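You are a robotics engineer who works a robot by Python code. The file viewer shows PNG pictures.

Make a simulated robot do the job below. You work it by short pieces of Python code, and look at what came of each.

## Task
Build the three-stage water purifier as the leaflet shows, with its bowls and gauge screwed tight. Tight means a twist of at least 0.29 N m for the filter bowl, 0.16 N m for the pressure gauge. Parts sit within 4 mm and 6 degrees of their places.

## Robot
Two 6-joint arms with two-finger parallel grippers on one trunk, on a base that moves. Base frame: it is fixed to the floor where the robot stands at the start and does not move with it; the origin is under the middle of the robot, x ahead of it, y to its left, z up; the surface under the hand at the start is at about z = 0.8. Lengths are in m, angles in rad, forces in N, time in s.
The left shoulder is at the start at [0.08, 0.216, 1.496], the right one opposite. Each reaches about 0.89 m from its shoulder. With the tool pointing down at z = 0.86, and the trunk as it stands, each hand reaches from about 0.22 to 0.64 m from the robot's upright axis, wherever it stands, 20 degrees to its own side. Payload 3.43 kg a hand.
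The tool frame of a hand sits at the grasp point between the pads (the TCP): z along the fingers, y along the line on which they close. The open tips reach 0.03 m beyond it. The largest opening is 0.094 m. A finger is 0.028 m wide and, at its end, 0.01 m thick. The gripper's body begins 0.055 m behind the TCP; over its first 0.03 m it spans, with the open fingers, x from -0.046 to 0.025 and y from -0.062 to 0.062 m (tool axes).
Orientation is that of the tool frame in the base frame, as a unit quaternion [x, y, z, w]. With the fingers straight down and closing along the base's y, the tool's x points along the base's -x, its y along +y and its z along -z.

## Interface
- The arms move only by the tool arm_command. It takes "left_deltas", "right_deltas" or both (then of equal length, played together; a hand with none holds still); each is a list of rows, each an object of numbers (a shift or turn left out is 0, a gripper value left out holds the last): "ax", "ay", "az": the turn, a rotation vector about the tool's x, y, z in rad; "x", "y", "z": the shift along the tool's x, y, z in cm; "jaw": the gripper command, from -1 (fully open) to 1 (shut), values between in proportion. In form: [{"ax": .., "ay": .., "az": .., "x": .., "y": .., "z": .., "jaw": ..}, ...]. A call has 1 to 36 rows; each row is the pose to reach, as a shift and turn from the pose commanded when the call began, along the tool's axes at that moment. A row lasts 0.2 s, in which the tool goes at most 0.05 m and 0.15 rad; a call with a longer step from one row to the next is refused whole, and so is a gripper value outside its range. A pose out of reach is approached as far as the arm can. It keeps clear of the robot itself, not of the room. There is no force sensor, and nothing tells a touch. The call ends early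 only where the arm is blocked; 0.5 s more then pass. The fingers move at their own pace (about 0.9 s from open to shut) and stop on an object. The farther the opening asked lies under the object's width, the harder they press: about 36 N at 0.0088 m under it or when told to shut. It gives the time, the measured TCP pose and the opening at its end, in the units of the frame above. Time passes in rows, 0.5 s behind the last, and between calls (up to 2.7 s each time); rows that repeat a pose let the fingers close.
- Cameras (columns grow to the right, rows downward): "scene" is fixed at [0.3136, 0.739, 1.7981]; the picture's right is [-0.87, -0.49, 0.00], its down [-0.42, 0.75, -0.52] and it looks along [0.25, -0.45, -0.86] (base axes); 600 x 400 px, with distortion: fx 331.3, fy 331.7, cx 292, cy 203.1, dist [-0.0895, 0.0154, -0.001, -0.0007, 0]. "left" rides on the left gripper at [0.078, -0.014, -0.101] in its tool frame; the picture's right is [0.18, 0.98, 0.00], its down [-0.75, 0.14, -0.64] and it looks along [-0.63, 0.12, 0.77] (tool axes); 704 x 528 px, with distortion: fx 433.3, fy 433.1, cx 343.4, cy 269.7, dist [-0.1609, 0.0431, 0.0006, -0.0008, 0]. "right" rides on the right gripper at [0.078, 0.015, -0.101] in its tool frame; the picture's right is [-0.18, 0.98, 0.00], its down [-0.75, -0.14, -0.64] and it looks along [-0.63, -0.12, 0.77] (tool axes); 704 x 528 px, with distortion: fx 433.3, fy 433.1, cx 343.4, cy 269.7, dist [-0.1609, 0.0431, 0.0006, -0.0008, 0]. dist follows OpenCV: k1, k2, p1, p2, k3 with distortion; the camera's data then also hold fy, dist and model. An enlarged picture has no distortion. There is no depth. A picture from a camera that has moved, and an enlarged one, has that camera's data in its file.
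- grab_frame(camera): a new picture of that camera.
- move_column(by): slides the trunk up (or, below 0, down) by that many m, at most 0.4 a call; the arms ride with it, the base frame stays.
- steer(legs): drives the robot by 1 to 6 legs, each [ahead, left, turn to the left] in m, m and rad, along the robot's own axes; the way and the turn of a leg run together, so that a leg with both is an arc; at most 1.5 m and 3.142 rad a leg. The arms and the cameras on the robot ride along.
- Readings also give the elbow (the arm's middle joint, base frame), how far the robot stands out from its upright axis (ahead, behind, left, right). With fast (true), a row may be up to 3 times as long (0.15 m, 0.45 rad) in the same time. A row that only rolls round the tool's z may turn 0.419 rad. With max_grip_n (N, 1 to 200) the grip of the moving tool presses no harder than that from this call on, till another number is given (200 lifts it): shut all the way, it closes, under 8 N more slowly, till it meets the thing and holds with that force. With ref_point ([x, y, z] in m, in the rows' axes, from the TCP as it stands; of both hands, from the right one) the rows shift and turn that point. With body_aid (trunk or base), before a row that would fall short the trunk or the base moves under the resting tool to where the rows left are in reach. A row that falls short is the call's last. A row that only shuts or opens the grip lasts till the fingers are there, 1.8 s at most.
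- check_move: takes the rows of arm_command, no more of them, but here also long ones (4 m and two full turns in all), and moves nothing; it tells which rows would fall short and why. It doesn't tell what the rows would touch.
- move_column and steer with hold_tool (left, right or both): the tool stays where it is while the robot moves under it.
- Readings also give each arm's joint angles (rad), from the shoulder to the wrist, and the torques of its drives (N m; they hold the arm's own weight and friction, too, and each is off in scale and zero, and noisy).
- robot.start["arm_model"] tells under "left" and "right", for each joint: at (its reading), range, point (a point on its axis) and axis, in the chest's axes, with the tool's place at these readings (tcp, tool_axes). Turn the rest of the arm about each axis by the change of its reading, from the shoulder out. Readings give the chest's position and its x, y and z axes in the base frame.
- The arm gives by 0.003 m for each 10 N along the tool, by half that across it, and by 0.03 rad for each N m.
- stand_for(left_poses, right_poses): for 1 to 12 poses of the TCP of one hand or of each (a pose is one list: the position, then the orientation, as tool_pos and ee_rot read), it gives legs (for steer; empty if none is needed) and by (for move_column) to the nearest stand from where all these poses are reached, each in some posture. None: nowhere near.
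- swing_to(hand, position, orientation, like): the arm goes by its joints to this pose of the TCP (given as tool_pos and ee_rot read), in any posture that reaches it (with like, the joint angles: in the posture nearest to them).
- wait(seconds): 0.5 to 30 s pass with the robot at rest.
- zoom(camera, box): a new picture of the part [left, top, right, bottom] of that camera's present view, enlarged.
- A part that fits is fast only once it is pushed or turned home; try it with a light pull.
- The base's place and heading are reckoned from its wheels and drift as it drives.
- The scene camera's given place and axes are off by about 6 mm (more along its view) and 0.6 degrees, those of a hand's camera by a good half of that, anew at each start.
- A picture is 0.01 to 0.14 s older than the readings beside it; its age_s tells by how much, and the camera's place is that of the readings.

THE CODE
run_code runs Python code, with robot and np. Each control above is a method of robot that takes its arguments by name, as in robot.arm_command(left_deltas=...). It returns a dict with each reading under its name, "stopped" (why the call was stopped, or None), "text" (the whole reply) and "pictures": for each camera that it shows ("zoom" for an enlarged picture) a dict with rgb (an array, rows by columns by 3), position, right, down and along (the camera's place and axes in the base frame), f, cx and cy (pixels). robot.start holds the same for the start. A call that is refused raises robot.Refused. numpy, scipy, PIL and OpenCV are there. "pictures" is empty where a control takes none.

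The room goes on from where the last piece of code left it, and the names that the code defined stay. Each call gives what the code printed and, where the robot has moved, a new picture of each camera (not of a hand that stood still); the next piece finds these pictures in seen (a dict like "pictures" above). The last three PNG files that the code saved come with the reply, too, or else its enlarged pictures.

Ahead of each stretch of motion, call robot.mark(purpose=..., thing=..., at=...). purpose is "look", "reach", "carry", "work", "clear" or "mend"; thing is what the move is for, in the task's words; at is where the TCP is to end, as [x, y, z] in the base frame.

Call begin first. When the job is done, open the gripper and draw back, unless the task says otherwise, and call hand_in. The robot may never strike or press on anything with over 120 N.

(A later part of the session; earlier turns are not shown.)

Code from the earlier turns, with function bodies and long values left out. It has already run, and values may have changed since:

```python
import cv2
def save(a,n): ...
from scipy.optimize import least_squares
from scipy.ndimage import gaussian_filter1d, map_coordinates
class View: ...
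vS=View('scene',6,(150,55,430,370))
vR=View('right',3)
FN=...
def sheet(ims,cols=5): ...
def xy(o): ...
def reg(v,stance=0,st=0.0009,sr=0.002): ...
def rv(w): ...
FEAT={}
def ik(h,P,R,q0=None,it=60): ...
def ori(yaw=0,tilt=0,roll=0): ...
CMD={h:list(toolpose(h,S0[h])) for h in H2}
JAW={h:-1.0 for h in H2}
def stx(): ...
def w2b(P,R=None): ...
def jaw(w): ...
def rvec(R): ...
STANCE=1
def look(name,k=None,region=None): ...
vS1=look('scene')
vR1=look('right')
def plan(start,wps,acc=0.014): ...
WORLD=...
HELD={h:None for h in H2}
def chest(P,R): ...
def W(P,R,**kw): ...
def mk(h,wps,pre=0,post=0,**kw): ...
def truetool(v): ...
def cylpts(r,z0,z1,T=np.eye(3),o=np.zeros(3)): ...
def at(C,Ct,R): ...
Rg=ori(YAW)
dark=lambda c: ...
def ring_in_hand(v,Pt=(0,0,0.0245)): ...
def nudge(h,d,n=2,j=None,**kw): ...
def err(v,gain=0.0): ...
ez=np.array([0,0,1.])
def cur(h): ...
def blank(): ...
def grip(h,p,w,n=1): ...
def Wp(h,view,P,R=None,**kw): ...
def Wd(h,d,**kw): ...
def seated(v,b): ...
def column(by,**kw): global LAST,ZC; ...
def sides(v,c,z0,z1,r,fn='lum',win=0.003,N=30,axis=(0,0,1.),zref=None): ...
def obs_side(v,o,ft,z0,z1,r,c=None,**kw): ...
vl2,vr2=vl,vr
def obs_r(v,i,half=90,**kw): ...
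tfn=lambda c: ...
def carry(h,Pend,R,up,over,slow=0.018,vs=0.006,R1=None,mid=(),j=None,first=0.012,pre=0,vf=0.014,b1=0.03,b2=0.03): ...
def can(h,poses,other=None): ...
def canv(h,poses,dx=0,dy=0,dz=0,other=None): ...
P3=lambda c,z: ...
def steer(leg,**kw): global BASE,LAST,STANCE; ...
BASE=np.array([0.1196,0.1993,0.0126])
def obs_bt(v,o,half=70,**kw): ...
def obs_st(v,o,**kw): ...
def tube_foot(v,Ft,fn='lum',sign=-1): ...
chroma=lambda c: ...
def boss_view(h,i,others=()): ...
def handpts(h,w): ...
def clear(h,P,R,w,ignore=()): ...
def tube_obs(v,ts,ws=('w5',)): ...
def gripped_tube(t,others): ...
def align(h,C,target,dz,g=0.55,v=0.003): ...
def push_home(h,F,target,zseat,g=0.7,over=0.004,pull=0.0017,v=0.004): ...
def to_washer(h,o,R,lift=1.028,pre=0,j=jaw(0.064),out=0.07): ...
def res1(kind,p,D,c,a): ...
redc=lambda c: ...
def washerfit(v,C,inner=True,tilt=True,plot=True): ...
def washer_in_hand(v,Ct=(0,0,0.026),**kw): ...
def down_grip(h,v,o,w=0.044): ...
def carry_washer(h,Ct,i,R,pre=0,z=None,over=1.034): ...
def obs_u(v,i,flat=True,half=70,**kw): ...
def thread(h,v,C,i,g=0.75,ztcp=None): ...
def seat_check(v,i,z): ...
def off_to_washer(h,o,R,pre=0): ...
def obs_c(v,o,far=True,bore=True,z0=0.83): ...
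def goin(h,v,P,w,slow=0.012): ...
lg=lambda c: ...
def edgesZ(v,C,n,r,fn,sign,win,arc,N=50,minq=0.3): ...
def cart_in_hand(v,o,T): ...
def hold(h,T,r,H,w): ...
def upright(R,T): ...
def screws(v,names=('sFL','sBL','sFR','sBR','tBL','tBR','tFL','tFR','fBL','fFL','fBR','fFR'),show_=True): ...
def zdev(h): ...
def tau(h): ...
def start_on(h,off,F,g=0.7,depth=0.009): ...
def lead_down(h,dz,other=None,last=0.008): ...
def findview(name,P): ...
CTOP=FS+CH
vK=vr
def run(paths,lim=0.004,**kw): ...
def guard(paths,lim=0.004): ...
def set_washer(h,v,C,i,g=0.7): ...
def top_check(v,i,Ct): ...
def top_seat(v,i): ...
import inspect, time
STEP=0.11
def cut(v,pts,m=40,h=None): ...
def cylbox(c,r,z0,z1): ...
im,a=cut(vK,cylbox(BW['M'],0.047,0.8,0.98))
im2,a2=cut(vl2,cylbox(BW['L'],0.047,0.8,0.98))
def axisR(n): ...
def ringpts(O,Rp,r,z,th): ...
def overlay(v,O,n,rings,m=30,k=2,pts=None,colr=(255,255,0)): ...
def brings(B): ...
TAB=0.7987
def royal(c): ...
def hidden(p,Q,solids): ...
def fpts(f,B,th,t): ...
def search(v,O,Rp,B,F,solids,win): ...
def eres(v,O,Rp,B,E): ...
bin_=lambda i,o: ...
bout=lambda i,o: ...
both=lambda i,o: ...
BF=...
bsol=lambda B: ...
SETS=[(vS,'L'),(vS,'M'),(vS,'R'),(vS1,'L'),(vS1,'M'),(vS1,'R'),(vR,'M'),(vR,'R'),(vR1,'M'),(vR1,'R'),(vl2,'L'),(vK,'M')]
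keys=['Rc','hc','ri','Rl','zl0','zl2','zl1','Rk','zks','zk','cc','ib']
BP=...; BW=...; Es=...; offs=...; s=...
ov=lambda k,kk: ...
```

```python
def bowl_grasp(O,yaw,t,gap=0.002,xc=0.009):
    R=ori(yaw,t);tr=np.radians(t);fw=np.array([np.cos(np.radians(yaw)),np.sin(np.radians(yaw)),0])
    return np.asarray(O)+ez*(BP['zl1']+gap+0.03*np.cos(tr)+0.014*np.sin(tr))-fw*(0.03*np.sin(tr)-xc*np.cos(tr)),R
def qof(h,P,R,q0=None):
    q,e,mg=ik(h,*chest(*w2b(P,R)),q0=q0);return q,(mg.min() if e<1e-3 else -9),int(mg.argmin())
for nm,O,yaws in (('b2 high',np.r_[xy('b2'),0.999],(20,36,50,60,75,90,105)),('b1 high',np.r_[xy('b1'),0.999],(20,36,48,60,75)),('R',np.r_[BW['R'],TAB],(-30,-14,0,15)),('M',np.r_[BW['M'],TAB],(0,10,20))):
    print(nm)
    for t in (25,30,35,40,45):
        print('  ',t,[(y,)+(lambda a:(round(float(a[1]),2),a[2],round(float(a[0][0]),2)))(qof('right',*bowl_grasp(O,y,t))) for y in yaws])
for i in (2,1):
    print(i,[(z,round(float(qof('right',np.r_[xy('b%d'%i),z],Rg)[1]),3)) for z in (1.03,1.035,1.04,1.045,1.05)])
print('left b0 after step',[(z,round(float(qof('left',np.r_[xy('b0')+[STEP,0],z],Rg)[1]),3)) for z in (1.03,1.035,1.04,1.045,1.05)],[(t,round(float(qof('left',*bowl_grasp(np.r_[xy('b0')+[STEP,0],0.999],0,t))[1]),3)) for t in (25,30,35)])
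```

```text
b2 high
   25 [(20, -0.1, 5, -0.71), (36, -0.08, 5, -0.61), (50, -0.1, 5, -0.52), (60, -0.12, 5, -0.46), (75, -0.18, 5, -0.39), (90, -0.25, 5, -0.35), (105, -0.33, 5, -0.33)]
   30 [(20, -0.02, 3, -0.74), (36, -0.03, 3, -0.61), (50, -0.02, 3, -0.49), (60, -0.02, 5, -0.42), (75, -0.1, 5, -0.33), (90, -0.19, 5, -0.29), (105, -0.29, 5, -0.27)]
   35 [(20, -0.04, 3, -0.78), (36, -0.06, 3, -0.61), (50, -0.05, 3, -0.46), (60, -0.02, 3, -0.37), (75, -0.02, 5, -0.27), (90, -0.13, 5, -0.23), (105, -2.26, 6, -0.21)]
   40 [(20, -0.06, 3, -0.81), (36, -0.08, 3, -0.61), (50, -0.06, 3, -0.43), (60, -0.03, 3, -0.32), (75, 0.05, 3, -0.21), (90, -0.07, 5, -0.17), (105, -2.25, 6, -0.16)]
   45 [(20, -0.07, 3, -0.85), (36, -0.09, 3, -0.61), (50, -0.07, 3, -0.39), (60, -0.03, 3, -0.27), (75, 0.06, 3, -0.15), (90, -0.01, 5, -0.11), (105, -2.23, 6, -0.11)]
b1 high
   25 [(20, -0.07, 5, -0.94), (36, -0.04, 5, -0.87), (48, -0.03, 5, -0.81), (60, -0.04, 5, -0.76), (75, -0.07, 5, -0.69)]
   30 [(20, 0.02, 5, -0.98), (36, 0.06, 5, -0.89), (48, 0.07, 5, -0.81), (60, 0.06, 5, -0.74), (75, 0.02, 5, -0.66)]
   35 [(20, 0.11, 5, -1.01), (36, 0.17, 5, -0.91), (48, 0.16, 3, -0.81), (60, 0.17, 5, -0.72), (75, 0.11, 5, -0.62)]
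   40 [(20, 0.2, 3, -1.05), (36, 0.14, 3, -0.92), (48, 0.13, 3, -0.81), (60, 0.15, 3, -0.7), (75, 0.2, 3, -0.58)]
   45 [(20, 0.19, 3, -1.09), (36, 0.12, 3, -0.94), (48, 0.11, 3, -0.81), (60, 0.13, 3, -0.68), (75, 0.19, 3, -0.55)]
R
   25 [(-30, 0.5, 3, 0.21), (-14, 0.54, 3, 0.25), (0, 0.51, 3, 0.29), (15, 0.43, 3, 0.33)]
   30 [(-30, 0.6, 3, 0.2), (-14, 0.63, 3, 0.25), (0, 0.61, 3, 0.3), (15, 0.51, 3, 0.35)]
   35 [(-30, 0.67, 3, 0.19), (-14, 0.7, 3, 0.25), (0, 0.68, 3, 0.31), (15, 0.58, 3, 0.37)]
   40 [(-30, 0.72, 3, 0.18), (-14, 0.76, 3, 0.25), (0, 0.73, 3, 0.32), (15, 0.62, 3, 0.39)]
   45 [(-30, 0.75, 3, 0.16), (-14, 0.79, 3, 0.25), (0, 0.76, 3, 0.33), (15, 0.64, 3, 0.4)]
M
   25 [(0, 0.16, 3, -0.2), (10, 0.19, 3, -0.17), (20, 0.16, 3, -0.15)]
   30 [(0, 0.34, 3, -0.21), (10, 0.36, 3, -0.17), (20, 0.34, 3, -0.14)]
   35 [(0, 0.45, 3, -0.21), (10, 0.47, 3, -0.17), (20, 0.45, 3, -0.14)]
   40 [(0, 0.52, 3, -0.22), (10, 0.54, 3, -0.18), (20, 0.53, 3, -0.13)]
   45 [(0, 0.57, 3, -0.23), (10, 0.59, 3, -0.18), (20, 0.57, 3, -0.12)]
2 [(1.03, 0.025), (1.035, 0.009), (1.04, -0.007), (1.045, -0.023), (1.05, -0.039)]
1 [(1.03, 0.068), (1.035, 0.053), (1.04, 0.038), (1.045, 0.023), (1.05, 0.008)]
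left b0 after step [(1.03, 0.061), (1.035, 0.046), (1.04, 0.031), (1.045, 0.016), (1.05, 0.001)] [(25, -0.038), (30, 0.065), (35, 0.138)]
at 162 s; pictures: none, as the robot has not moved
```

```python
def world_bowl(nm,O):
    WORLD['bowl'+nm]=(O[0],O[1],0.0425,O[2],O[2]+BP['zl1']);WORLD['knob'+nm]=(O[0],O[1],0.0207,O[2],O[2]+BP['zk']);WORLD['collar'+nm]=(O[0],O[1],0.0452,O[2],O[2]+0.021)
for o in 'LMR': world_bowl(o,np.r_[BW[o],TAB])
def letgo(h,w,lift=(0.001,0.002,0.0025,0.003),d=None):
    HELD[h]=None;return [(CMD[h][0]+k*(ez if d is None else d),CMD[h][1],jaw(w)) for k in lift]
PgM,RM=bowl_grasp(np.r_[BW['M'],TAB],10,35);Ph=PgM-0.035*RM[:,2]
P0,Q0=cur('right')
pr=letgo('right',0.064);pr+=plan(pr[-1],[W(np.r_[P0[:2],1.036],Q0,v=0.012,blend=0.006),W(Ph-0.04*RM[:,2]*[1,1,0]+0.015*ez,RM,blend=0.03),W(Ph,RM,v=0.015)])
robot.mark(purpose='reach',thing='filter bowl for the middle boss (after letting go of the last washer)',at=w2b(PgM).tolist())
run({'right':pr})
vr=look('right');err(vr)
def bowlfit(views,O,n=ez,tilt=False,wins=(0.003,0.0015,0.001),prior=None,fixz=False,F=None,B=None,sol=None,quiet=False):
    F=F or BF;B=B or BP;sol=sol or bsol;x=np.r_[O,-n[1],n[0]]
    for win in wins:
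        Es=[search(v,x[:3],rv([x[3],x[4],0]),B,F,sol,win) for v in views]
        def f(y): return np.concatenate([eres(v,y[:3],rv([y[3],y[4],0]),B,E) for v,E in zip(views,Es)]+[(y[3:]-[-n[1],n[0]])/(tilt or 1e-6),[(y[2]-O[2])/(fixz or 0.01)]]+([prior(y[:3],rv([y[3],y[4],0])[:,2])] if prior else []))
        s=least_squares(f,x,loss='soft_l1',x_scale=0.001);x=s.x
    sd=np.sqrt(np.diag(np.linalg.inv(s.jac.T@s.jac)));nn=rv([x[3],x[4],0])[:,2]
    if not quiet: print(' fit O',np.round(x[:3],4),'axis',np.round(nn,4),'sd',np.round(sd*1e3,2),'rms %.2f'%np.sqrt(np.mean(s.fun**2)),[{e['f']['n_']:len(e['th']) for e in E} for E in Es])
    global FITE;FITE=Es
    return x[:3],nn
def showfit(v,O,n,E,k=1.0,rings=None): return overlay(v,O,n,rings or brings(BP),k=k,m=15,pts=np.vstack([e['uv'] for e in E]) if E else None)
O,n=bowlfit([vr],np.r_[BW['M'],TAB])
vs=View('scene',6,(260,150,380,290));reg(vs,STANCE)
top_seat(vs,1)
save(showfit(vr,O,n,FITE[0]),'a.png');save(vs.im,'b.png')
```

```text
right 20 rows; joint margin (0.058, 5, 5) near: {'finger-cart1': (np.float64(3.2), 0)}
t 166.1 stopped None chest [0.1203 0.2    1.5064]
  right cam-pose [0.8431 0.1057 1.0234] -cmd mm [-0.1  0.4  1.6] mrad [ 4.7  6.3 -2.9] | read-cam [-0.2 -0.5 -0.3] [ 0.8 -0.4 -0.4] w 0.0641
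     q [-0.173  0.536  0.     1.084 -0.002 -1.014  0.014] tau [-0.16 21.78 -0.5   8.77  0.19  0.75 -0.11]
  true-cmd mm [-0.1  0.4  1.6] mrad [ 4.7  6.3 -2.9]
 fit O [0.8705 0.1082 0.7999] axis [-0. -0.  1.] sd [0.09 0.04 0.07 0.   0.  ] rms 1.21 [{'ct': 9, 'ln': 38, 'lf': 20, 'kb': 21, 'kt': 22, 'kf': 20}]
  res [(0.01, 0.07)]
upper washer 1 off [-1.   3.7] z 0.9922 axis [ 0.005  -0.0112  0.9999]
at 166 s; pictures: scene, right, a.png, b.png
```

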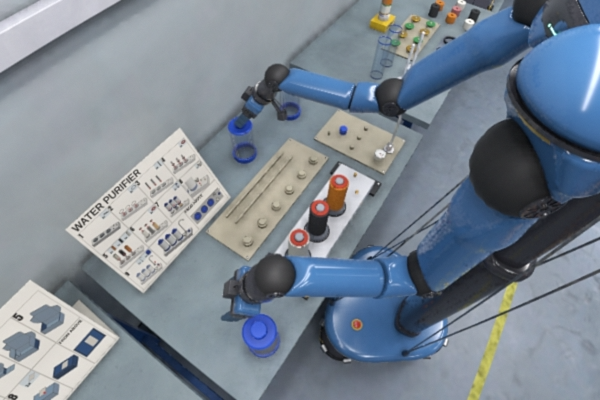

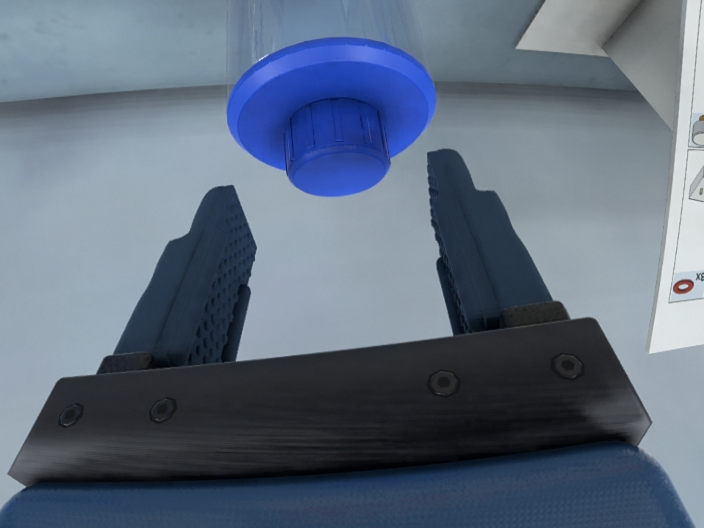

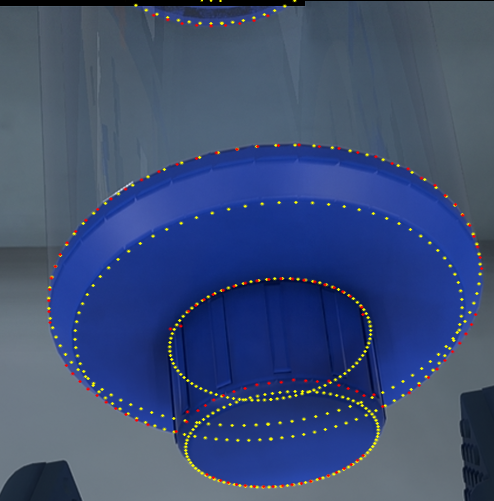

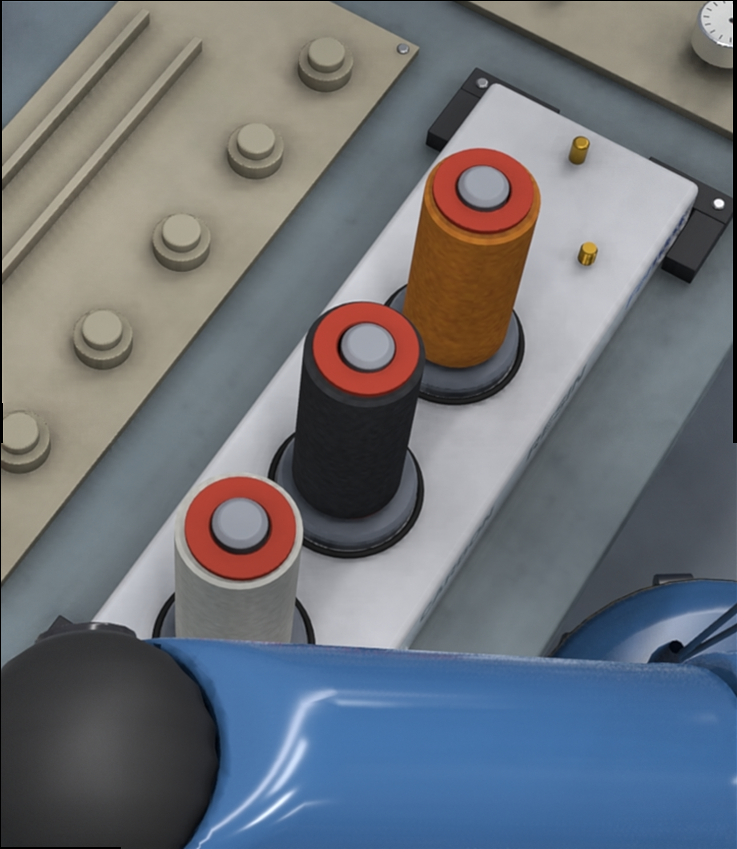

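```python
for i in range(3):
    Cw,nw=washerfit(vs,np.r_[xy('b%d'%i),CTOP+0.002],inner=False);u=(Cw-vs.p)/(Cw-vs.p)[2];print(i,'washer centre off at seat height',((Cw+u*(0.984-Cw[2]))[:2]-xy('b%d'%i))*1e3,nw)
OM=O.copy();Pg,_=bowl_grasp(OM,10,35)
d=Pg-truetool(vr)[0];print(d)
for k in ('bowlM','knobM','collarM'): WORLD.pop(k,None)
robot.mark(purpose='reach',thing='filter bowl knob',at=w2b(Pg).tolist())
run({'right':grip('right',mk('right',[Wd('right',d,v=0.010)]),0.030)})
vr=look('right',2,(0,0,704,330));err(vr)
O,n=bowlfit([vr],OM,tilt=0.02)
P,R=truetool(vr);TB=(R.T@(O-P),R.T@n);print('in tool',TB,'knob top in tool',TB[0]+TB[1]*BP['zk'])
save(showfit(vr,O,n,FITE[0],k=1.5),'a.png')
```

```text
res [(-0.0, 0.04)]
0 washer centre off at seat height [-1.1382 -0.0311] [-0.0001 -0.0021  1.    ]
  res [(0.01, 0.07)]
1 washer centre off at seat height [ 0.5973 -0.9625] [ 0.005  -0.0112  0.9999]
  res [(-0.04, 0.11)]
2 washer centre off at seat height [-0.2243 -0.7709] [ 0.0088 -0.0274  0.9996]
[ 0.0202  0.0046 -0.0291]
  right 6 rows; joint margin (0.463, 3, 5) near: {}
t 168.3 stopped None chest [0.1202 0.2001 1.5063]
  right cam-pose [0.8625 0.1109 0.994 ] -cmd mm [-0.8  0.8  1.3] mrad [-3.8  1.2 -2.4] | read-cam [ 0.2 -0.6 -1.2] [0.1 1.4 2.5] w 0.0391
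     q [-0.178  0.637  0.     0.812 -0.016 -0.841  0.021] tau [ 0.18 23.43 -0.69  8.55  0.02  0.77 -0.08]
  true-cmd mm [-0.8  0.8  1.3] mrad [-3.8  1.2 -2.4]
 fit O [0.8701 0.1086 0.8004] axis [-0.0002 -0.0018  1.    ] sd [0.08 0.15 0.06 0.97 0.37] rms 1.06 [{'ct': 12, 'ln': 36, 'lf': 12, 'kb': 18, 'kt': 10, 'kf': 20}]
in tool (array([0.1024, 0.0006, 0.1646]), array([-0.5717, -0.0053, -0.8205])) knob top in tool [-0.0013 -0.0003  0.0156]
at 168 s; pictures: scene, right, a.png
```

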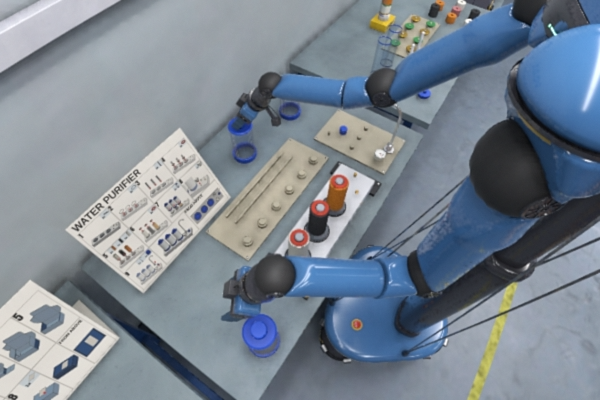

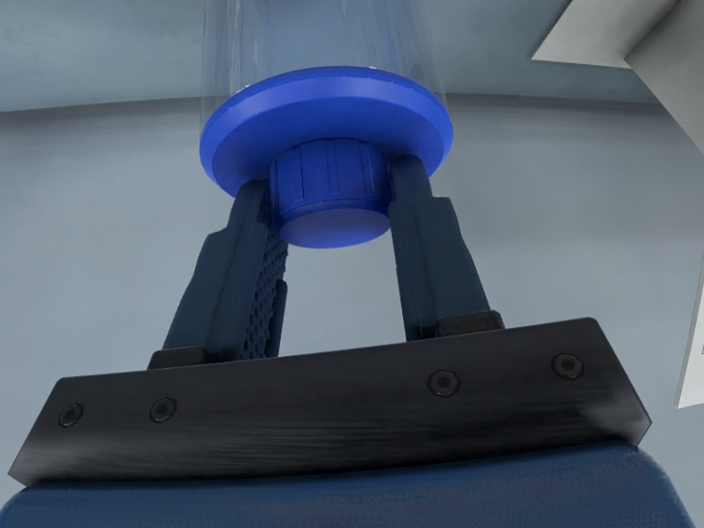

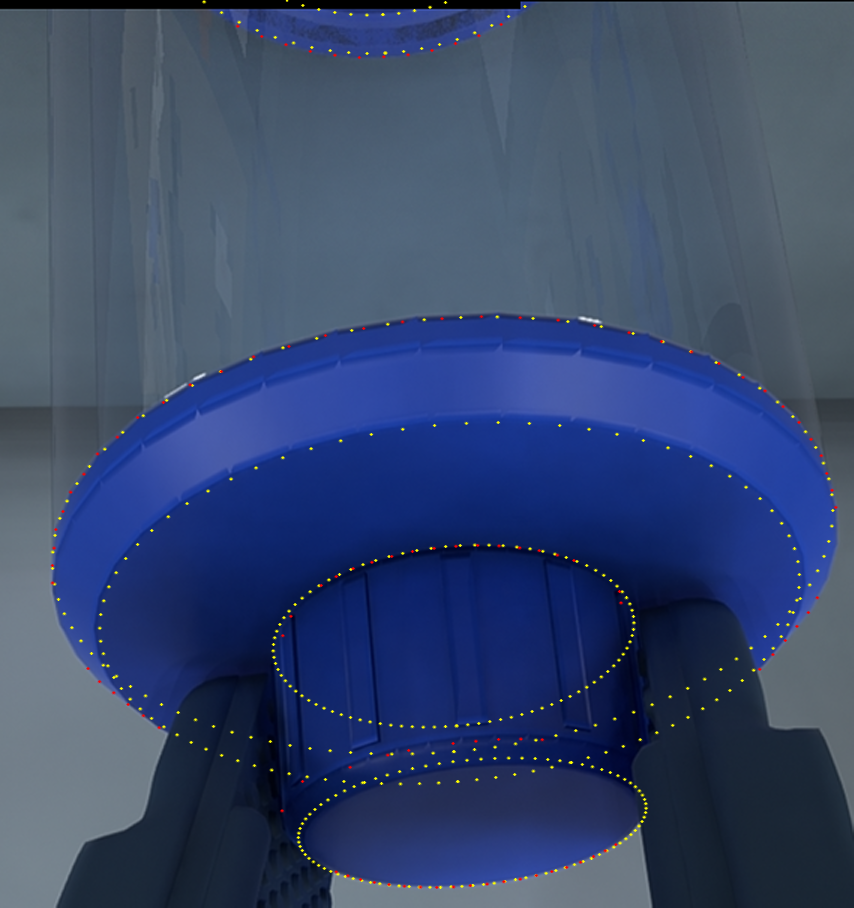

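```python
def hold_bowl(h,T):
    HELD[h]=dict(w=0.039,pts=cylpts(0.0448,0,0.16,T=rv(np.cross(ez,T[1])/np.linalg.norm(np.cross(ez,T[1]))*np.arccos(T[1][2])),o=T[0]))
hold_bowl('right',TB)
R1=upright(ori(40,35),TB);Pt=at(np.r_[xy('b1'),0.998],TB[0],R1);P0,Q0=cur('right');u=(P0-Pt)*[1,1,0];u/=np.linalg.norm(u)
pr=mk('right',[W(P0+0.012*ez,Q0,v=0.008,blend=0.004),W(P0+0.06*ez,Q0,blend=0.04),W(Pt+0.115*u+0.012*ez,upright(ori(33,35),TB),blend=0.04),W(Pt+0.008*ez,R1,v=0.025,blend=0.008),W(Pt,R1,v=0.005)])
robot.mark(purpose='carry',thing='filter bowl over the black cartridge',at=w2b(Pt).tolist())
run({'right':pr})
vr=look('right',2,(0,0,704,330));err(vr)
def inhand(v,T,**kw):
    P,R=truetool(v);O,n=bowlfit([v],P+R@T[0],R@T[1],tilt=0.02,**kw);T2=(R.T@(O-P),R.T@n);print('  in-hand change mm',(T2[0]-T[0])*1e3,'knob top in tool',T2[0]+T2[1]*BP['zk']);return O,n,T2
O,n,T2=inhand(vr,TB);E1=FITE[0]
vs=View('scene',6,(260,130,380,270));reg(vs,STANCE)
K=O+n*BP['zk']
O2,n2=bowlfit([vs],O,n,tilt=0.02,prior=lambda o,a:(o+a*BP['zk']-K)/0.001)
print('off',(O[:2]-xy('b1'))*1e3,(O2[:2]-xy('b1'))*1e3)
save(showfit(vs,O2,n2,FITE[0],k=2),'a.png')
```

```text
right 19 rows; joint margin (0.153, 5, 16) near: {'held-table': (np.float64(-0.1), 0)}
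t 172.4 stopped None chest [0.1203 0.1998 1.5063]
  right cam-pose [0.4701 0.2822 1.1927] -cmd mm [-0.1  1.6  1.1] mrad [ 6.8  4.4 -2.5] | read-cam [ 0.2 -0.4 -1. ] [-3.4  2.2  1.2] w 0.039
     q [-0.876  0.033  0.     2.395 -0.11  -1.826  0.129] tau [-0.21 11.03 -0.61  8.14  0.01  0.92 -0.13]
  true-cmd mm [-0.1  1.6  1.1] mrad [ 6.8  4.4 -2.5]
 fit O [0.4754 0.2869 0.9991] axis [ 0.004  -0.0076  1.    ] sd [0.1  0.14 0.06 0.88 0.55] rms 0.85 [{'ct': 12, 'ln': 35, 'lf': 12, 'kb': 15, 'kt': 14, 'kf': 20}]
  in-hand change mm [-0.1483  0.048   0.0991] knob top in tool [-0.0014 -0.0003  0.0157]
 fit O [0.4761 0.2851 0.9988] axis [ 0.0048 -0.0046  1.    ] sd [0.1  0.22 0.38 0.48 0.52] rms 0.59 [{'cb': 38, 'ct': 27, 'ib': 12, 'it': 20, 'ln': 40, 'lf': 17, 'kb': 7, 'kt': 9, 'kf': 12}]
off [-0.7692  3.0209] [-0.1273  1.2213]
at 172 s; pictures: scene, right, a.png
```

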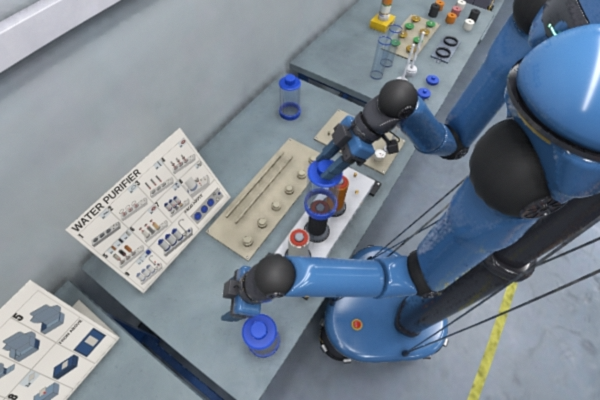

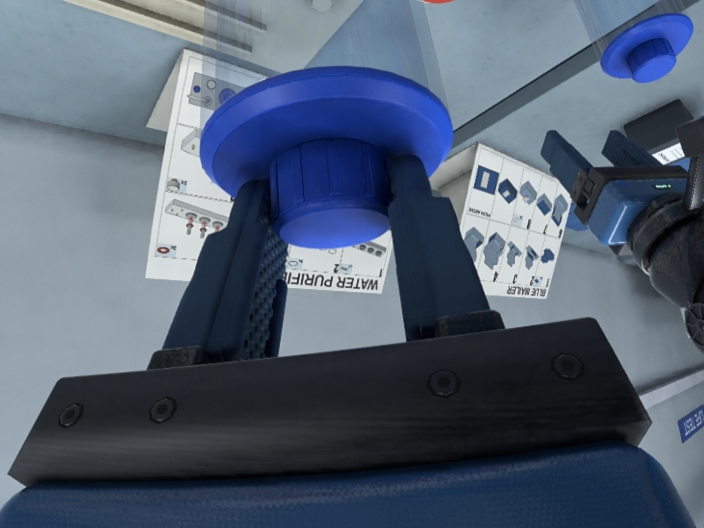

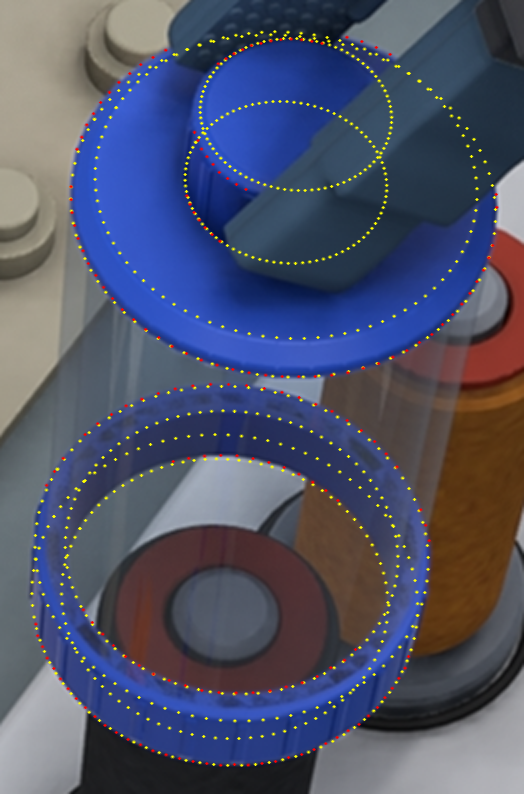

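```python
def corr(h,O,n,tgt,g=0.7,gr=0.8):
    """commanded pose (world) that moves the held part's origin O to tgt and its axis n upright"""
    P0,Q0=cur(h);Rw=rv(gr*np.cross(n,ez));d=np.asarray(tgt)-O;d[:2]*=g
    return O+Rw@(P0-O)+d,Rw@Q0
Om=0.3*O+0.7*O2;nm=(n+n2)/2
Pt,Rt=corr('right',Om,nm,np.r_[xy('b1'),0.8585],g=0.8)
P0,Q0=cur('right')
for k in ('cart1','tube1','b1','stub1'): WORLD.pop(k,None)
pr=mk('right',[W(np.r_[Pt[:2],P0[2]-0.02],Rt,v=0.012,blend=0.01),W(Pt+0.016*ez,Rt,v=0.028,blend=0.005),W(Pt,Rt,v=0.006)])
robot.mark(purpose='carry',thing='filter bowl down over the black cartridge',at=w2b(Pt).tolist())
run({'right':pr})
vr=look('right',2,(0,0,704,330));err(vr)
O,n,T2=inhand(vr,TB)
vs=View('scene',6,(260,150,380,290));reg(vs,STANCE)
K=O+n*BP['zk']
O2,n2=bowlfit([vs],O,n,tilt=0.02,prior=lambda o,a:(o+a*BP['zk']-K)/0.001)
print('off',(O[:2]-xy('b1'))*1e3,(O2[:2]-xy('b1'))*1e3)
# scene camera's own offset at this boss, from the O-ring
save(showfit(vs,O2,n2,FITE[0],k=2.5),'a.png');save(vs.im,'b.png')
```

```text
right 10 rows; joint margin (0.182, 3, 0) near: {}
t 174.9 stopped None chest [0.1204 0.2001 1.5064]
  right cam-pose [0.4711 0.2825 1.0531] -cmd mm [1.3 2.3 1.9] mrad [ 0.9  4.4 -1.5] | read-cam [ 0.6 -1.  -1. ] [0.6 0.5 0.2] w 0.039
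     q [-0.88  -0.166  0.     2.103 -0.119 -1.342  0.183] tau [-0.42  9.2  -0.23 10.46 -0.1   0.98 -0.1 ]
  true-cmd mm [1.3 2.3 1.9] mrad [ 0.9  4.4 -1.5]
 fit O [0.477  0.2854 0.8595] axis [0.0006 0.0016 1.    ] sd [0.41 0.31 0.06 1.73 2.12] rms 1.15 [{'ln': 36, 'lf': 10, 'kb': 19, 'kt': 14, 'kf': 20}]
  in-hand change mm [-0.2823  0.2469  0.1873] knob top in tool [-0.0014 -0.0004  0.0156]
 fit O [0.4771 0.2839 0.859 ] axis [0.0023 0.0019 1.    ] sd [0.2  0.31 0.6  1.05 1.22] rms 0.50 [{'cb': 15, 'it': 9, 'ln': 39, 'lf': 16, 'kb': 6, 'kt': 10, 'kf': 12}]
off [0.8396 1.4808] [0.95   0.0208]
at 175 s; pictures: scene, right, a.png, b.png
```

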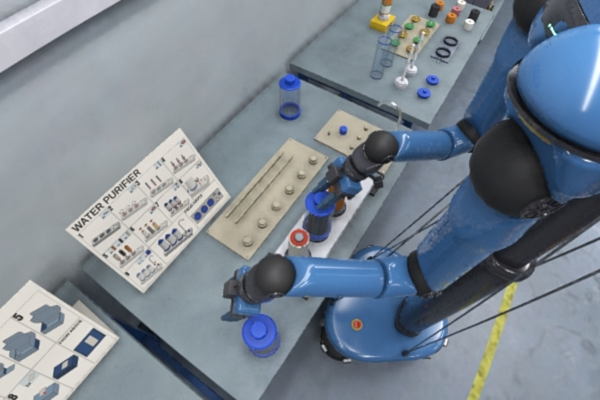

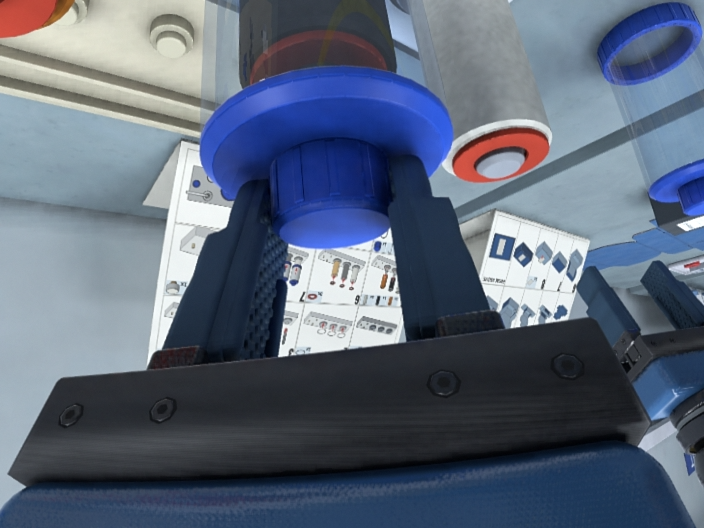

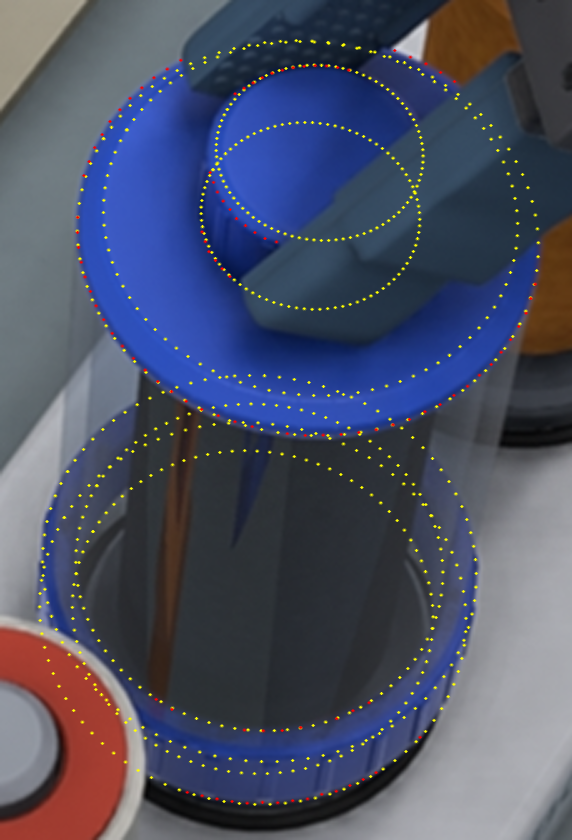

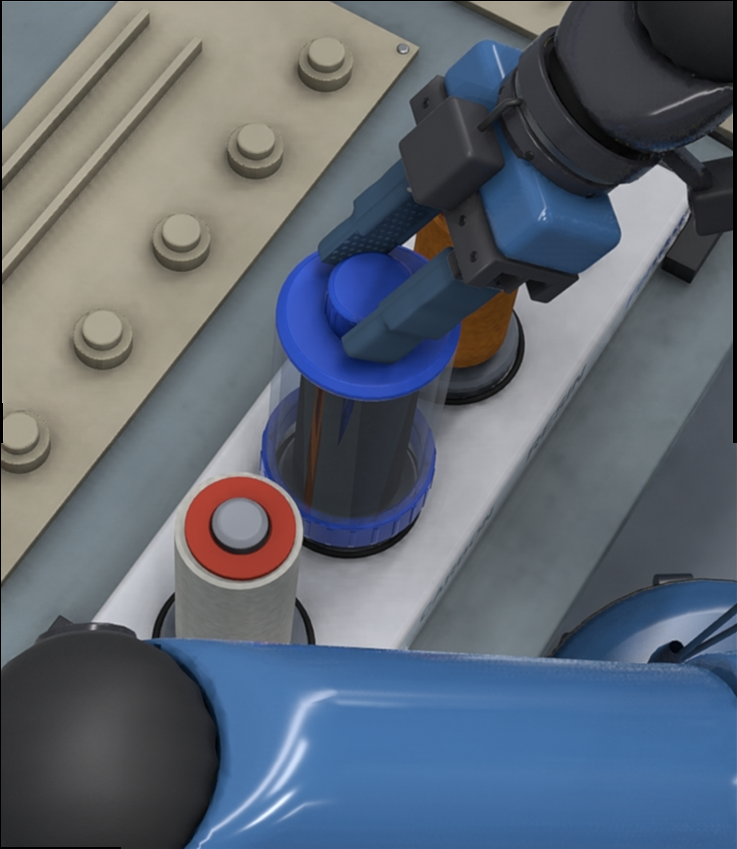

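```python
BF[0]['chk']=lambda i,o:(royal(i)>0.25)&(royal(i)-royal(o)>0.13)
BF[1]['chk']=BF[0]['chk']
t0=tau('right').copy()
robot.mark(purpose='carry',thing='filter bowl onto the middle boss',at=w2b(cur('right')[0]-0.012*ez).tolist())
run({'right':mk('right',[Wd('right',[-0.0005,-0.0003,-0.004],v=0.003,blend=0.001),Wd('right',[-0.0005,-0.0003,-0.012],v=0.003)])})
vr=look('right',2,(0,0,704,330));err(vr)
O,n,T2=inhand(vr,TB)
vs=View('scene',6,(280,170,360,260));reg(vs,STANCE)
K=O+n*BP['zk']
O2,n2=bowlfit([vs],O,n,tilt=0.02,prior=lambda o,a:(o+a*BP['zk']-K)/0.001)
print('off',(O[:2]-xy('b1'))*1e3,(O2[:2]-xy('b1'))*1e3,'dtau',tau('right')-t0)
save(showfit(vs,O2,n2,FITE[0],k=2.5),'a.png')
```

```text
right 5 rows; joint margin (0.465, 3, 0) near: {'held-housing': (np.float64(9.4), 4)}
t 176.1 stopped None chest [0.1197 0.1996 1.5066]
  right cam-pose [0.4693 0.2829 1.0456] -cmd mm [0.1 3.  6.3] mrad [ 4.4  4.2 -0.6] | read-cam [ 1.1 -2.  -0.3] [-1.1  1.4 -0.1] w 0.039
     q [-0.881 -0.176  0.     2.086 -0.119 -1.314  0.188] tau [ 0.08  2.11 -0.32  4.09  0.5  -0.23 -0.15]
  true-cmd mm [0.1 3.  6.3] mrad [ 4.4  4.2 -0.6]
 fit O [0.4752 0.287  0.852 ] axis [ 0.0011 -0.0048  1.    ] sd [0.37 0.3  0.06 1.71 1.92] rms 0.75 [{'ln': 36, 'lf': 10, 'kb': 17, 'kt': 14, 'kf': 19}]
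  in-hand change mm [-0.4373  0.7173  0.2895] knob top in tool [-0.0013 -0.0004  0.0156]
 fit O [0.4755 0.2842 0.8517] axis [ 0.0006 -0.0026  1.    ] sd [0.12 0.27 0.57 0.77 0.7 ] rms 0.68 [{'cb': 26, 'ct': 11, 'it': 9, 'ln': 39, 'lf': 17, 'kb': 7, 'kt': 10, 'kf': 13}]
off [-1.022  3.065] [-0.6753  0.308 ] dtau [ 0.5  -7.09 -0.09 -6.37  0.6  -1.21 -0.05]
at 176 s; pictures: scene, right, a.png
```

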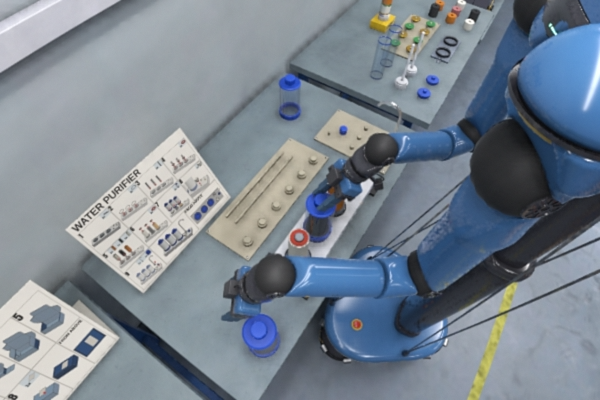

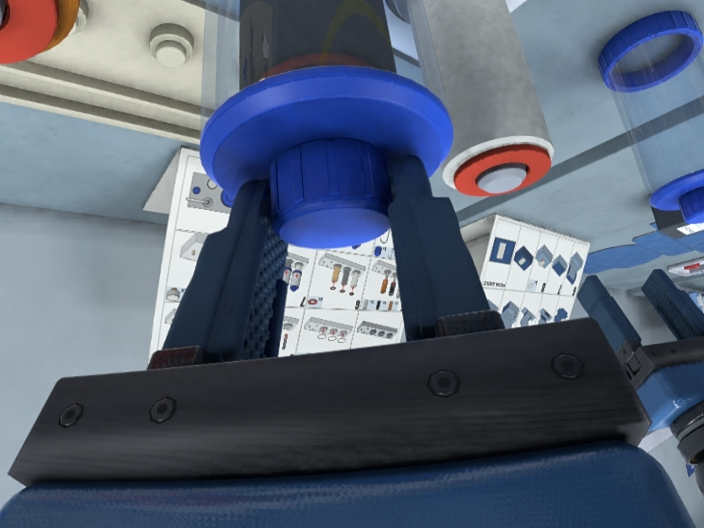

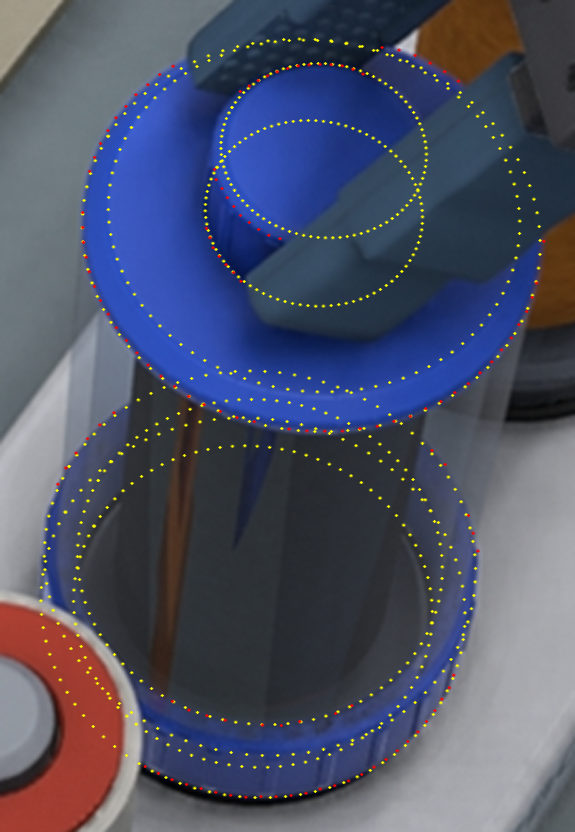

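```python
def rollpath(P,R,j,ang,dz=0.0,vmax=0.40,v0=0.2,vend=0.2):
    """pure roll about the tool's z (ang>0: clockwise seen from above), dz along the tool's z"""
    a=abs(ang);n=1
    while True:
        st=np.minimum(vmax,np.minimum(v0*(1+np.arange(n)),vend*(n-np.arange(n))))
        if st.sum()>=a:break
        n+=1
    c=np.cumsum(st)/st.sum();return [(P+R[:,2]*dz*k,R@rv([0,0,ang*k]),j) for k in c]
def armhead(h,P):
    q=qof(h,P,ori(0))[0];return np.degrees(q[0]*(1 if h=='left' else -1)+BASE[2]+stx()[2])
Os=np.r_[xy('b1'),0.8515];E0=np.array([0.0005,0.0008,0.0018])
Pv=Os+ez*(BP['zl1']+0.033)-E0;ah=armhead('right',Pv);print(ah)
j=jaw(0.058)
Pc,Qc=CMD['right']
pr=[(Pc+0.003*ez,Qc,JAW['right']),(Pc+0.005*ez,Qc,j),(Pc+0.0055*ez,Qc,j),(Pc+0.006*ez,Qc,j)]
Pm,Rm=bowl_grasp(Os,50,18,gap=0.003,xc=0.005)
pr+=plan(pr[-1],[W(Pm-E0,Rm,blend=0.02),W(Pv,ori(62))])
pr+=rollpath(*pr[-1],-np.radians(ah+164-62))
HELD['right']=None;world_bowl('1',Os)
run({'right':pr},dry=True)
print(can('right',[(Pv,ori(a)) for a in np.arange(62,ah+165,20)]+[(Pv,ori(a)) for a in np.arange(ah+164,ah-165,-20.5)]))
```

```text
47.37704570500397
  right 21 rows; joint margin (0.03, 5, 20) near: {'finger-bowl1': (np.float64(-1.9), 0), 'finger-knob1': (np.float64(-5.9), 0)}
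check_move: every row is in reach
every row is in reach
at 176 s; pictures: scene
```

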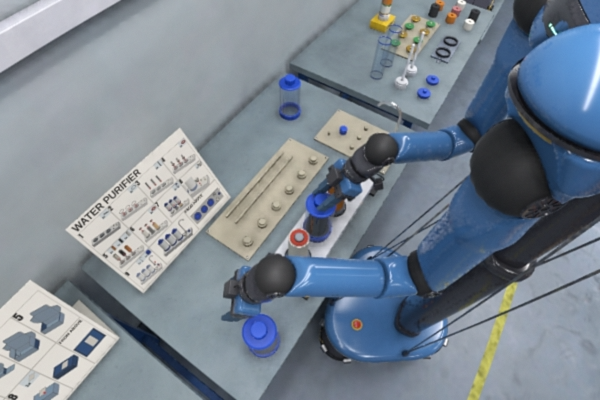

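```python
robot.mark(purpose='reach',thing='bowl knob from above, wrist wound back for screwing',at=w2b(Pv).tolist())
try: run({'right':pr},lim=0.0005)
except robot.Refused as e: print('refused',e)
vr=look('right',2,(0,0,704,400));err(vr)
O,n=bowlfit([vr],Os,tilt=0.02);E1=FITE[0]
P,R=truetool(vr);print('knob top in tool',R.T@(O+n*BP['zk']-P),'off',(O[:2]-xy('b1'))*1e3)
vs=View('scene',6,(280,170,360,260));reg(vs,STANCE)
O2,n2=bowlfit([vs],Os,tilt=0.02,fixz=0.0007);print('off',(O2[:2]-xy('b1'))*1e3)
save(showfit(vs,O2,n2,FITE[0],k=2),'a.png');save(showfit(vr,O,n,E1,k=1),'b.png')
```

```text
right 21 rows; joint margin (0.03, 5, 20) near: {'finger-bowl1': (np.float64(-1.9), 0), 'finger-knob1': (np.float64(-5.9), 0)}
t 180.9 stopped None chest [0.1201 0.2    1.5064]
  right cam-pose [0.4769 0.2884 1.0427] -cmd mm [-0.7  2.4  0.2] mrad [ 2.  -0.2  0.5] | read-cam [ 0.4 -1.3 -0. ] [ 2.4 -0.6  0.1] w 0.0581
     q [-0.819  0.185  0.     1.794  0.    -1.976 -2.861] tau [ 0.17 14.98 -0.84  8.64  0.13 -0.03 -0.15]
  true-cmd mm [-0.7  2.4  0.2] mrad [ 2.  -0.2  0.5]
 fit O [0.4738 0.2846 0.8504] axis [0.0004 0.0011 1.    ] sd [0.07 0.1  0.1  0.7  0.5 ] rms 1.78 [{'cb': 25, 'ln': 34, 'lf': 24, 'kb': 12, 'kt': 21, 'kf': 6}]
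knob top in tool [-0.0013  0.      0.0108] off [-2.4055  0.7074]
 fit O [0.4754 0.2843 0.8519] axis [ 0.0006 -0.0031  1.    ] sd [0.12 0.27 0.58 0.79 0.73] rms 0.50 [{'cb': 26, 'ct': 11, 'it': 8, 'ln': 39, 'lf': 17, 'kt': 5}]
off [-0.7426  0.3911]
at 181 s; pictures: scene, right, a.png, b.png
```

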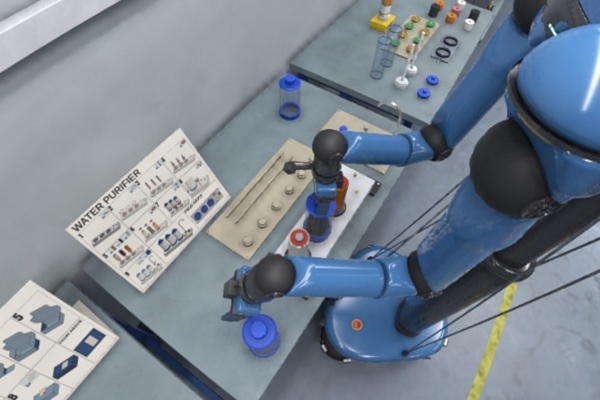

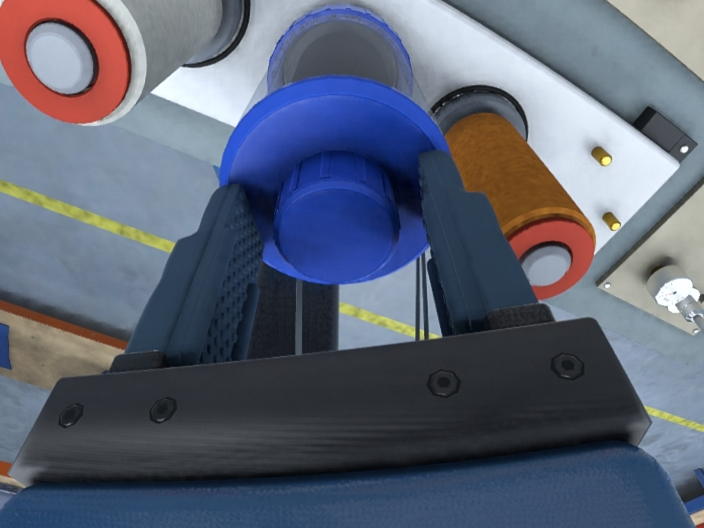

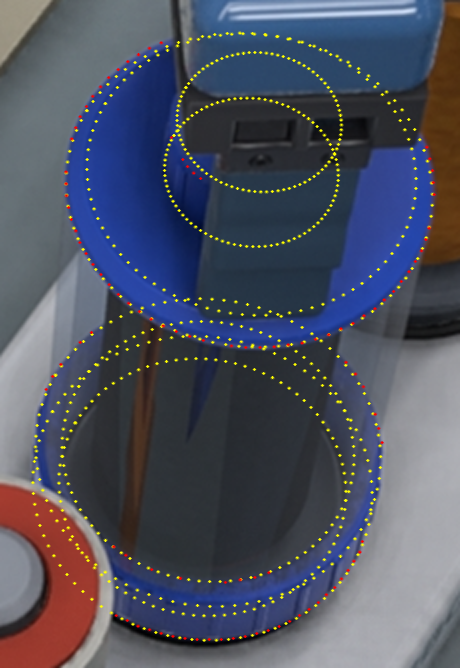

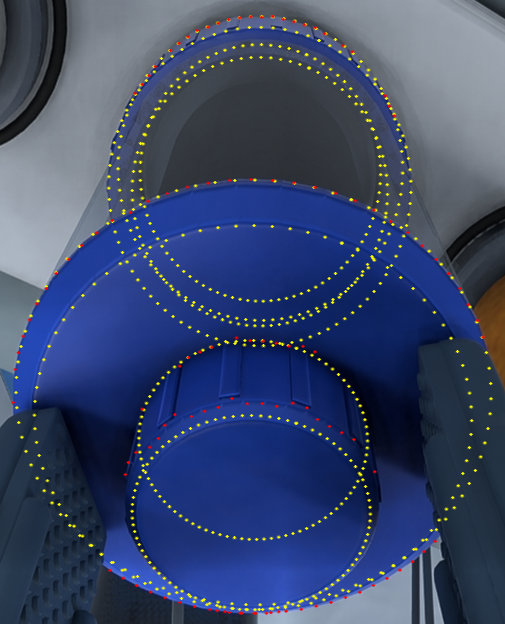

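```python
for k in ('bowl1','knob1','collar1'): WORLD.pop(k,None)
def stroke(h,ang,dz,press=0.0015,dxy=(0,0),vend=0.2,first=True,vmax=0.40):
    P,R=CMD[h];HELD[h]=dict(w=0.04,pts=np.zeros((2,3)));p=[(P,R,1.0)] if first else []
    P1=P+np.r_[dxy,-press]
    if press or np.any(dxy): p+=[(P1,R,1.0)]
    return p+rollpath(P1,R,1.0,ang,dz,vend=vend,vmax=vmax)
def bowlstate(h,i,z,scene=True,tag='a'):
    v=look(h,2,(0,0,704,400));err(v);Os=np.r_[xy('b%d'%i),z]
    O,n=bowlfit([v],Os,tilt=0.003,wins=(0.004,0.002,0.001));E1=FITE[0];P,R=truetool(v);kt=R.T@(O+n*BP['zk']-P);print('  hand: knob top in tool',kt,'z %.4f'%O[2]);ims_=[showfit(v,O,n,E1,k=1)];zs=None
    if scene:
        c=vS.proj(Os+0.09*ez);u=scenepx(Os+0.09*ez);vs=View('scene',6,(int(u[0]-40),int(u[1]-45),int(u[0]+40),int(u[1]+45)));reg(vs,STANCE)
        O2,n2=bowlfit([vs],Os,tilt=0.003,wins=(0.004,0.002,0.001),prior=lambda o,a:(o[:2]-xy('b%d'%i))/0.0001);print('  scene z %.4f'%O2[2]);ims_.append(showfit(vs,O2,n2,FITE[0],k=2));zs=O2[2]
    save(sheet(ims_,2),tag+'.png');return v,O[2],zs,kt
def scenepx(P):
    d=vS.R.T@(P-vS.p);x,y=d[:2]/d[2];r2=x*x+y*y;k=1-0.0895*r2+0.0154*r2*r2;return np.array([292+331.3*x*k,203.1+331.7*y*k])
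print(scenepx(Os))
robot.mark(purpose='work',thing='screw the middle filter bowl on',at=w2b(cur('right')[0]-0.004*ez).tolist())
try: run({'right':stroke('right',5.72,0.003,dxy=(-0.0004,-0.0005))},max_grip_n=15)
except robot.Refused as e: print('refused',e)
vr,zh,zs,kt=bowlstate('right',1,0.849)
```

```text
[316.7223 229.0506]
  right 18 rows; joint margin (0.03, 5, 0) near: {}
check_move: right hand would fall short: row 11, 12, 13, 14, 15, 16, 17, 18 (row 11: joint 6 at its end (1 is at the shoulder); short by 0.0 m and 2.897 rad; another posture of the arm reaches the last pose; with body_aid the robot looks for a place from which the rows are in reach)
Traceback (most recent call last):
  File "code113", line 19, in <module>
    try: run({'right':stroke('right',5.72,0.003,dxy=(-0.0004,-0.0005))},max_grip_n=15)
         ~~~^^^^^^^^^^^^^^^^^^^^^^^^^^^^^^^^^^^^^^^^^^^^^^^^^^^^^^^^^^^^^^^^^^^^^^^^^^
  File "code88", line 14, in run
    return _run2(paths,**kw)
  File "code35", line 13, in run
    raise RuntimeError('path not in reach; nothing moved')
RuntimeError: path not in reach; nothing moved
at 181 s; pictures: scene
```

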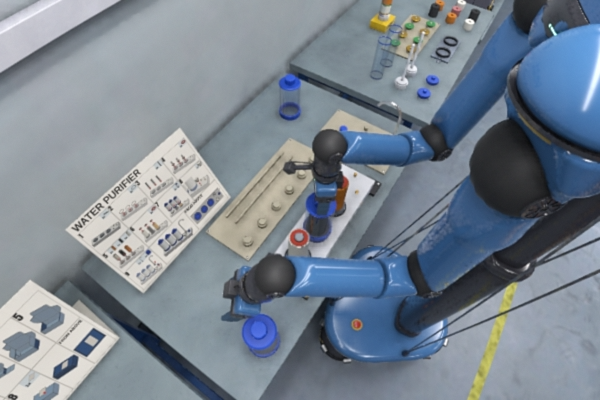

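```python
def rows_of(h,path):
    P0,Q0=CMD[h];out=[];prev=np.zeros(3)
    for P,R,j in path:
        d=Q0.T@(P-P0)*100;a=rvec(Q0.T@R);m=np.linalg.norm(a)
        if m>1e-6: a=min((a*(1+2*np.pi*k/m) for k in (-1,0,1)),key=lambda b:np.linalg.norm(b-prev))
        prev=a;out.append(dict(x=float(d[0]),y=float(d[1]),z=float(d[2]),ax=float(a[0]),ay=float(a[1]),az=float(a[2]),jaw=float(j)))
    return out
p=stroke('right',5.72,0.003,dxy=(-0.0004,-0.0005));print([round(r['az'],2) for r in rows_of('right',p)])
robot.mark(purpose='work',thing='screw the middle filter bowl on',at=w2b(cur('right')[0]-0.004*ez).tolist())
try: run({'right':p},max_grip_n=15)
except robot.Refused as e: print('refused',e)
vr,zh,zs,kt=bowlstate('right',1,0.849)
```

```text
[0.0, 0.0, 0.19, 0.57, 0.95, 1.33, 1.72, 2.1, 2.48, 2.86, 3.24, 3.62, 4.0, 4.39, 4.77, 5.15, 5.53, 5.72]
  right 18 rows; joint margin (0.03, 5, 0) near: {}
t 186.1 stopped None chest [0.1192 0.2004 1.5062]
  right cam-pose [0.4757 0.2886 1.0396] -cmd mm [-1.5  3.1  1.6] mrad [ 3.9 -0.1  0.8] | read-cam [ 2.2 -0.6  0.7] [-1.8 -3.3  1.1] w 0.0396
     q [-0.817  0.18   0.     1.789  0.002 -1.965  2.857] tau [ 0.92 10.37 -0.2   7.21 -0.42 -0.62  0.  ]
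  true-cmd mm [-1.5  3.1  1.6] mrad [ 3.9 -0.1  0.8]
 fit O [0.4729 0.2851 0.8473] axis [ 0.0007 -0.0018  1.    ] sd [0.09 0.11 0.14 0.76 0.65] rms 1.71 [{'cb': 21, 'ln': 40, 'lf': 19, 'kb': 12, 'kt': 19, 'kf': 8}]
  hand: knob top in tool [-0.0012 -0.0003  0.0108] z 0.8473
 fit O [0.4757 0.2839 0.8475] axis [ 0.0002 -0.0025  1.    ] sd [0.11 0.1  0.3  0.76 0.65] rms 0.78 [{'cb': 24, 'ct': 12, 'it': 11, 'ln': 39, 'lf': 14, 'kb': 14, 'kt': 13, 'kf': 5}]
  scene z 0.8475
at 186 s; pictures: scene, right, a.png
```

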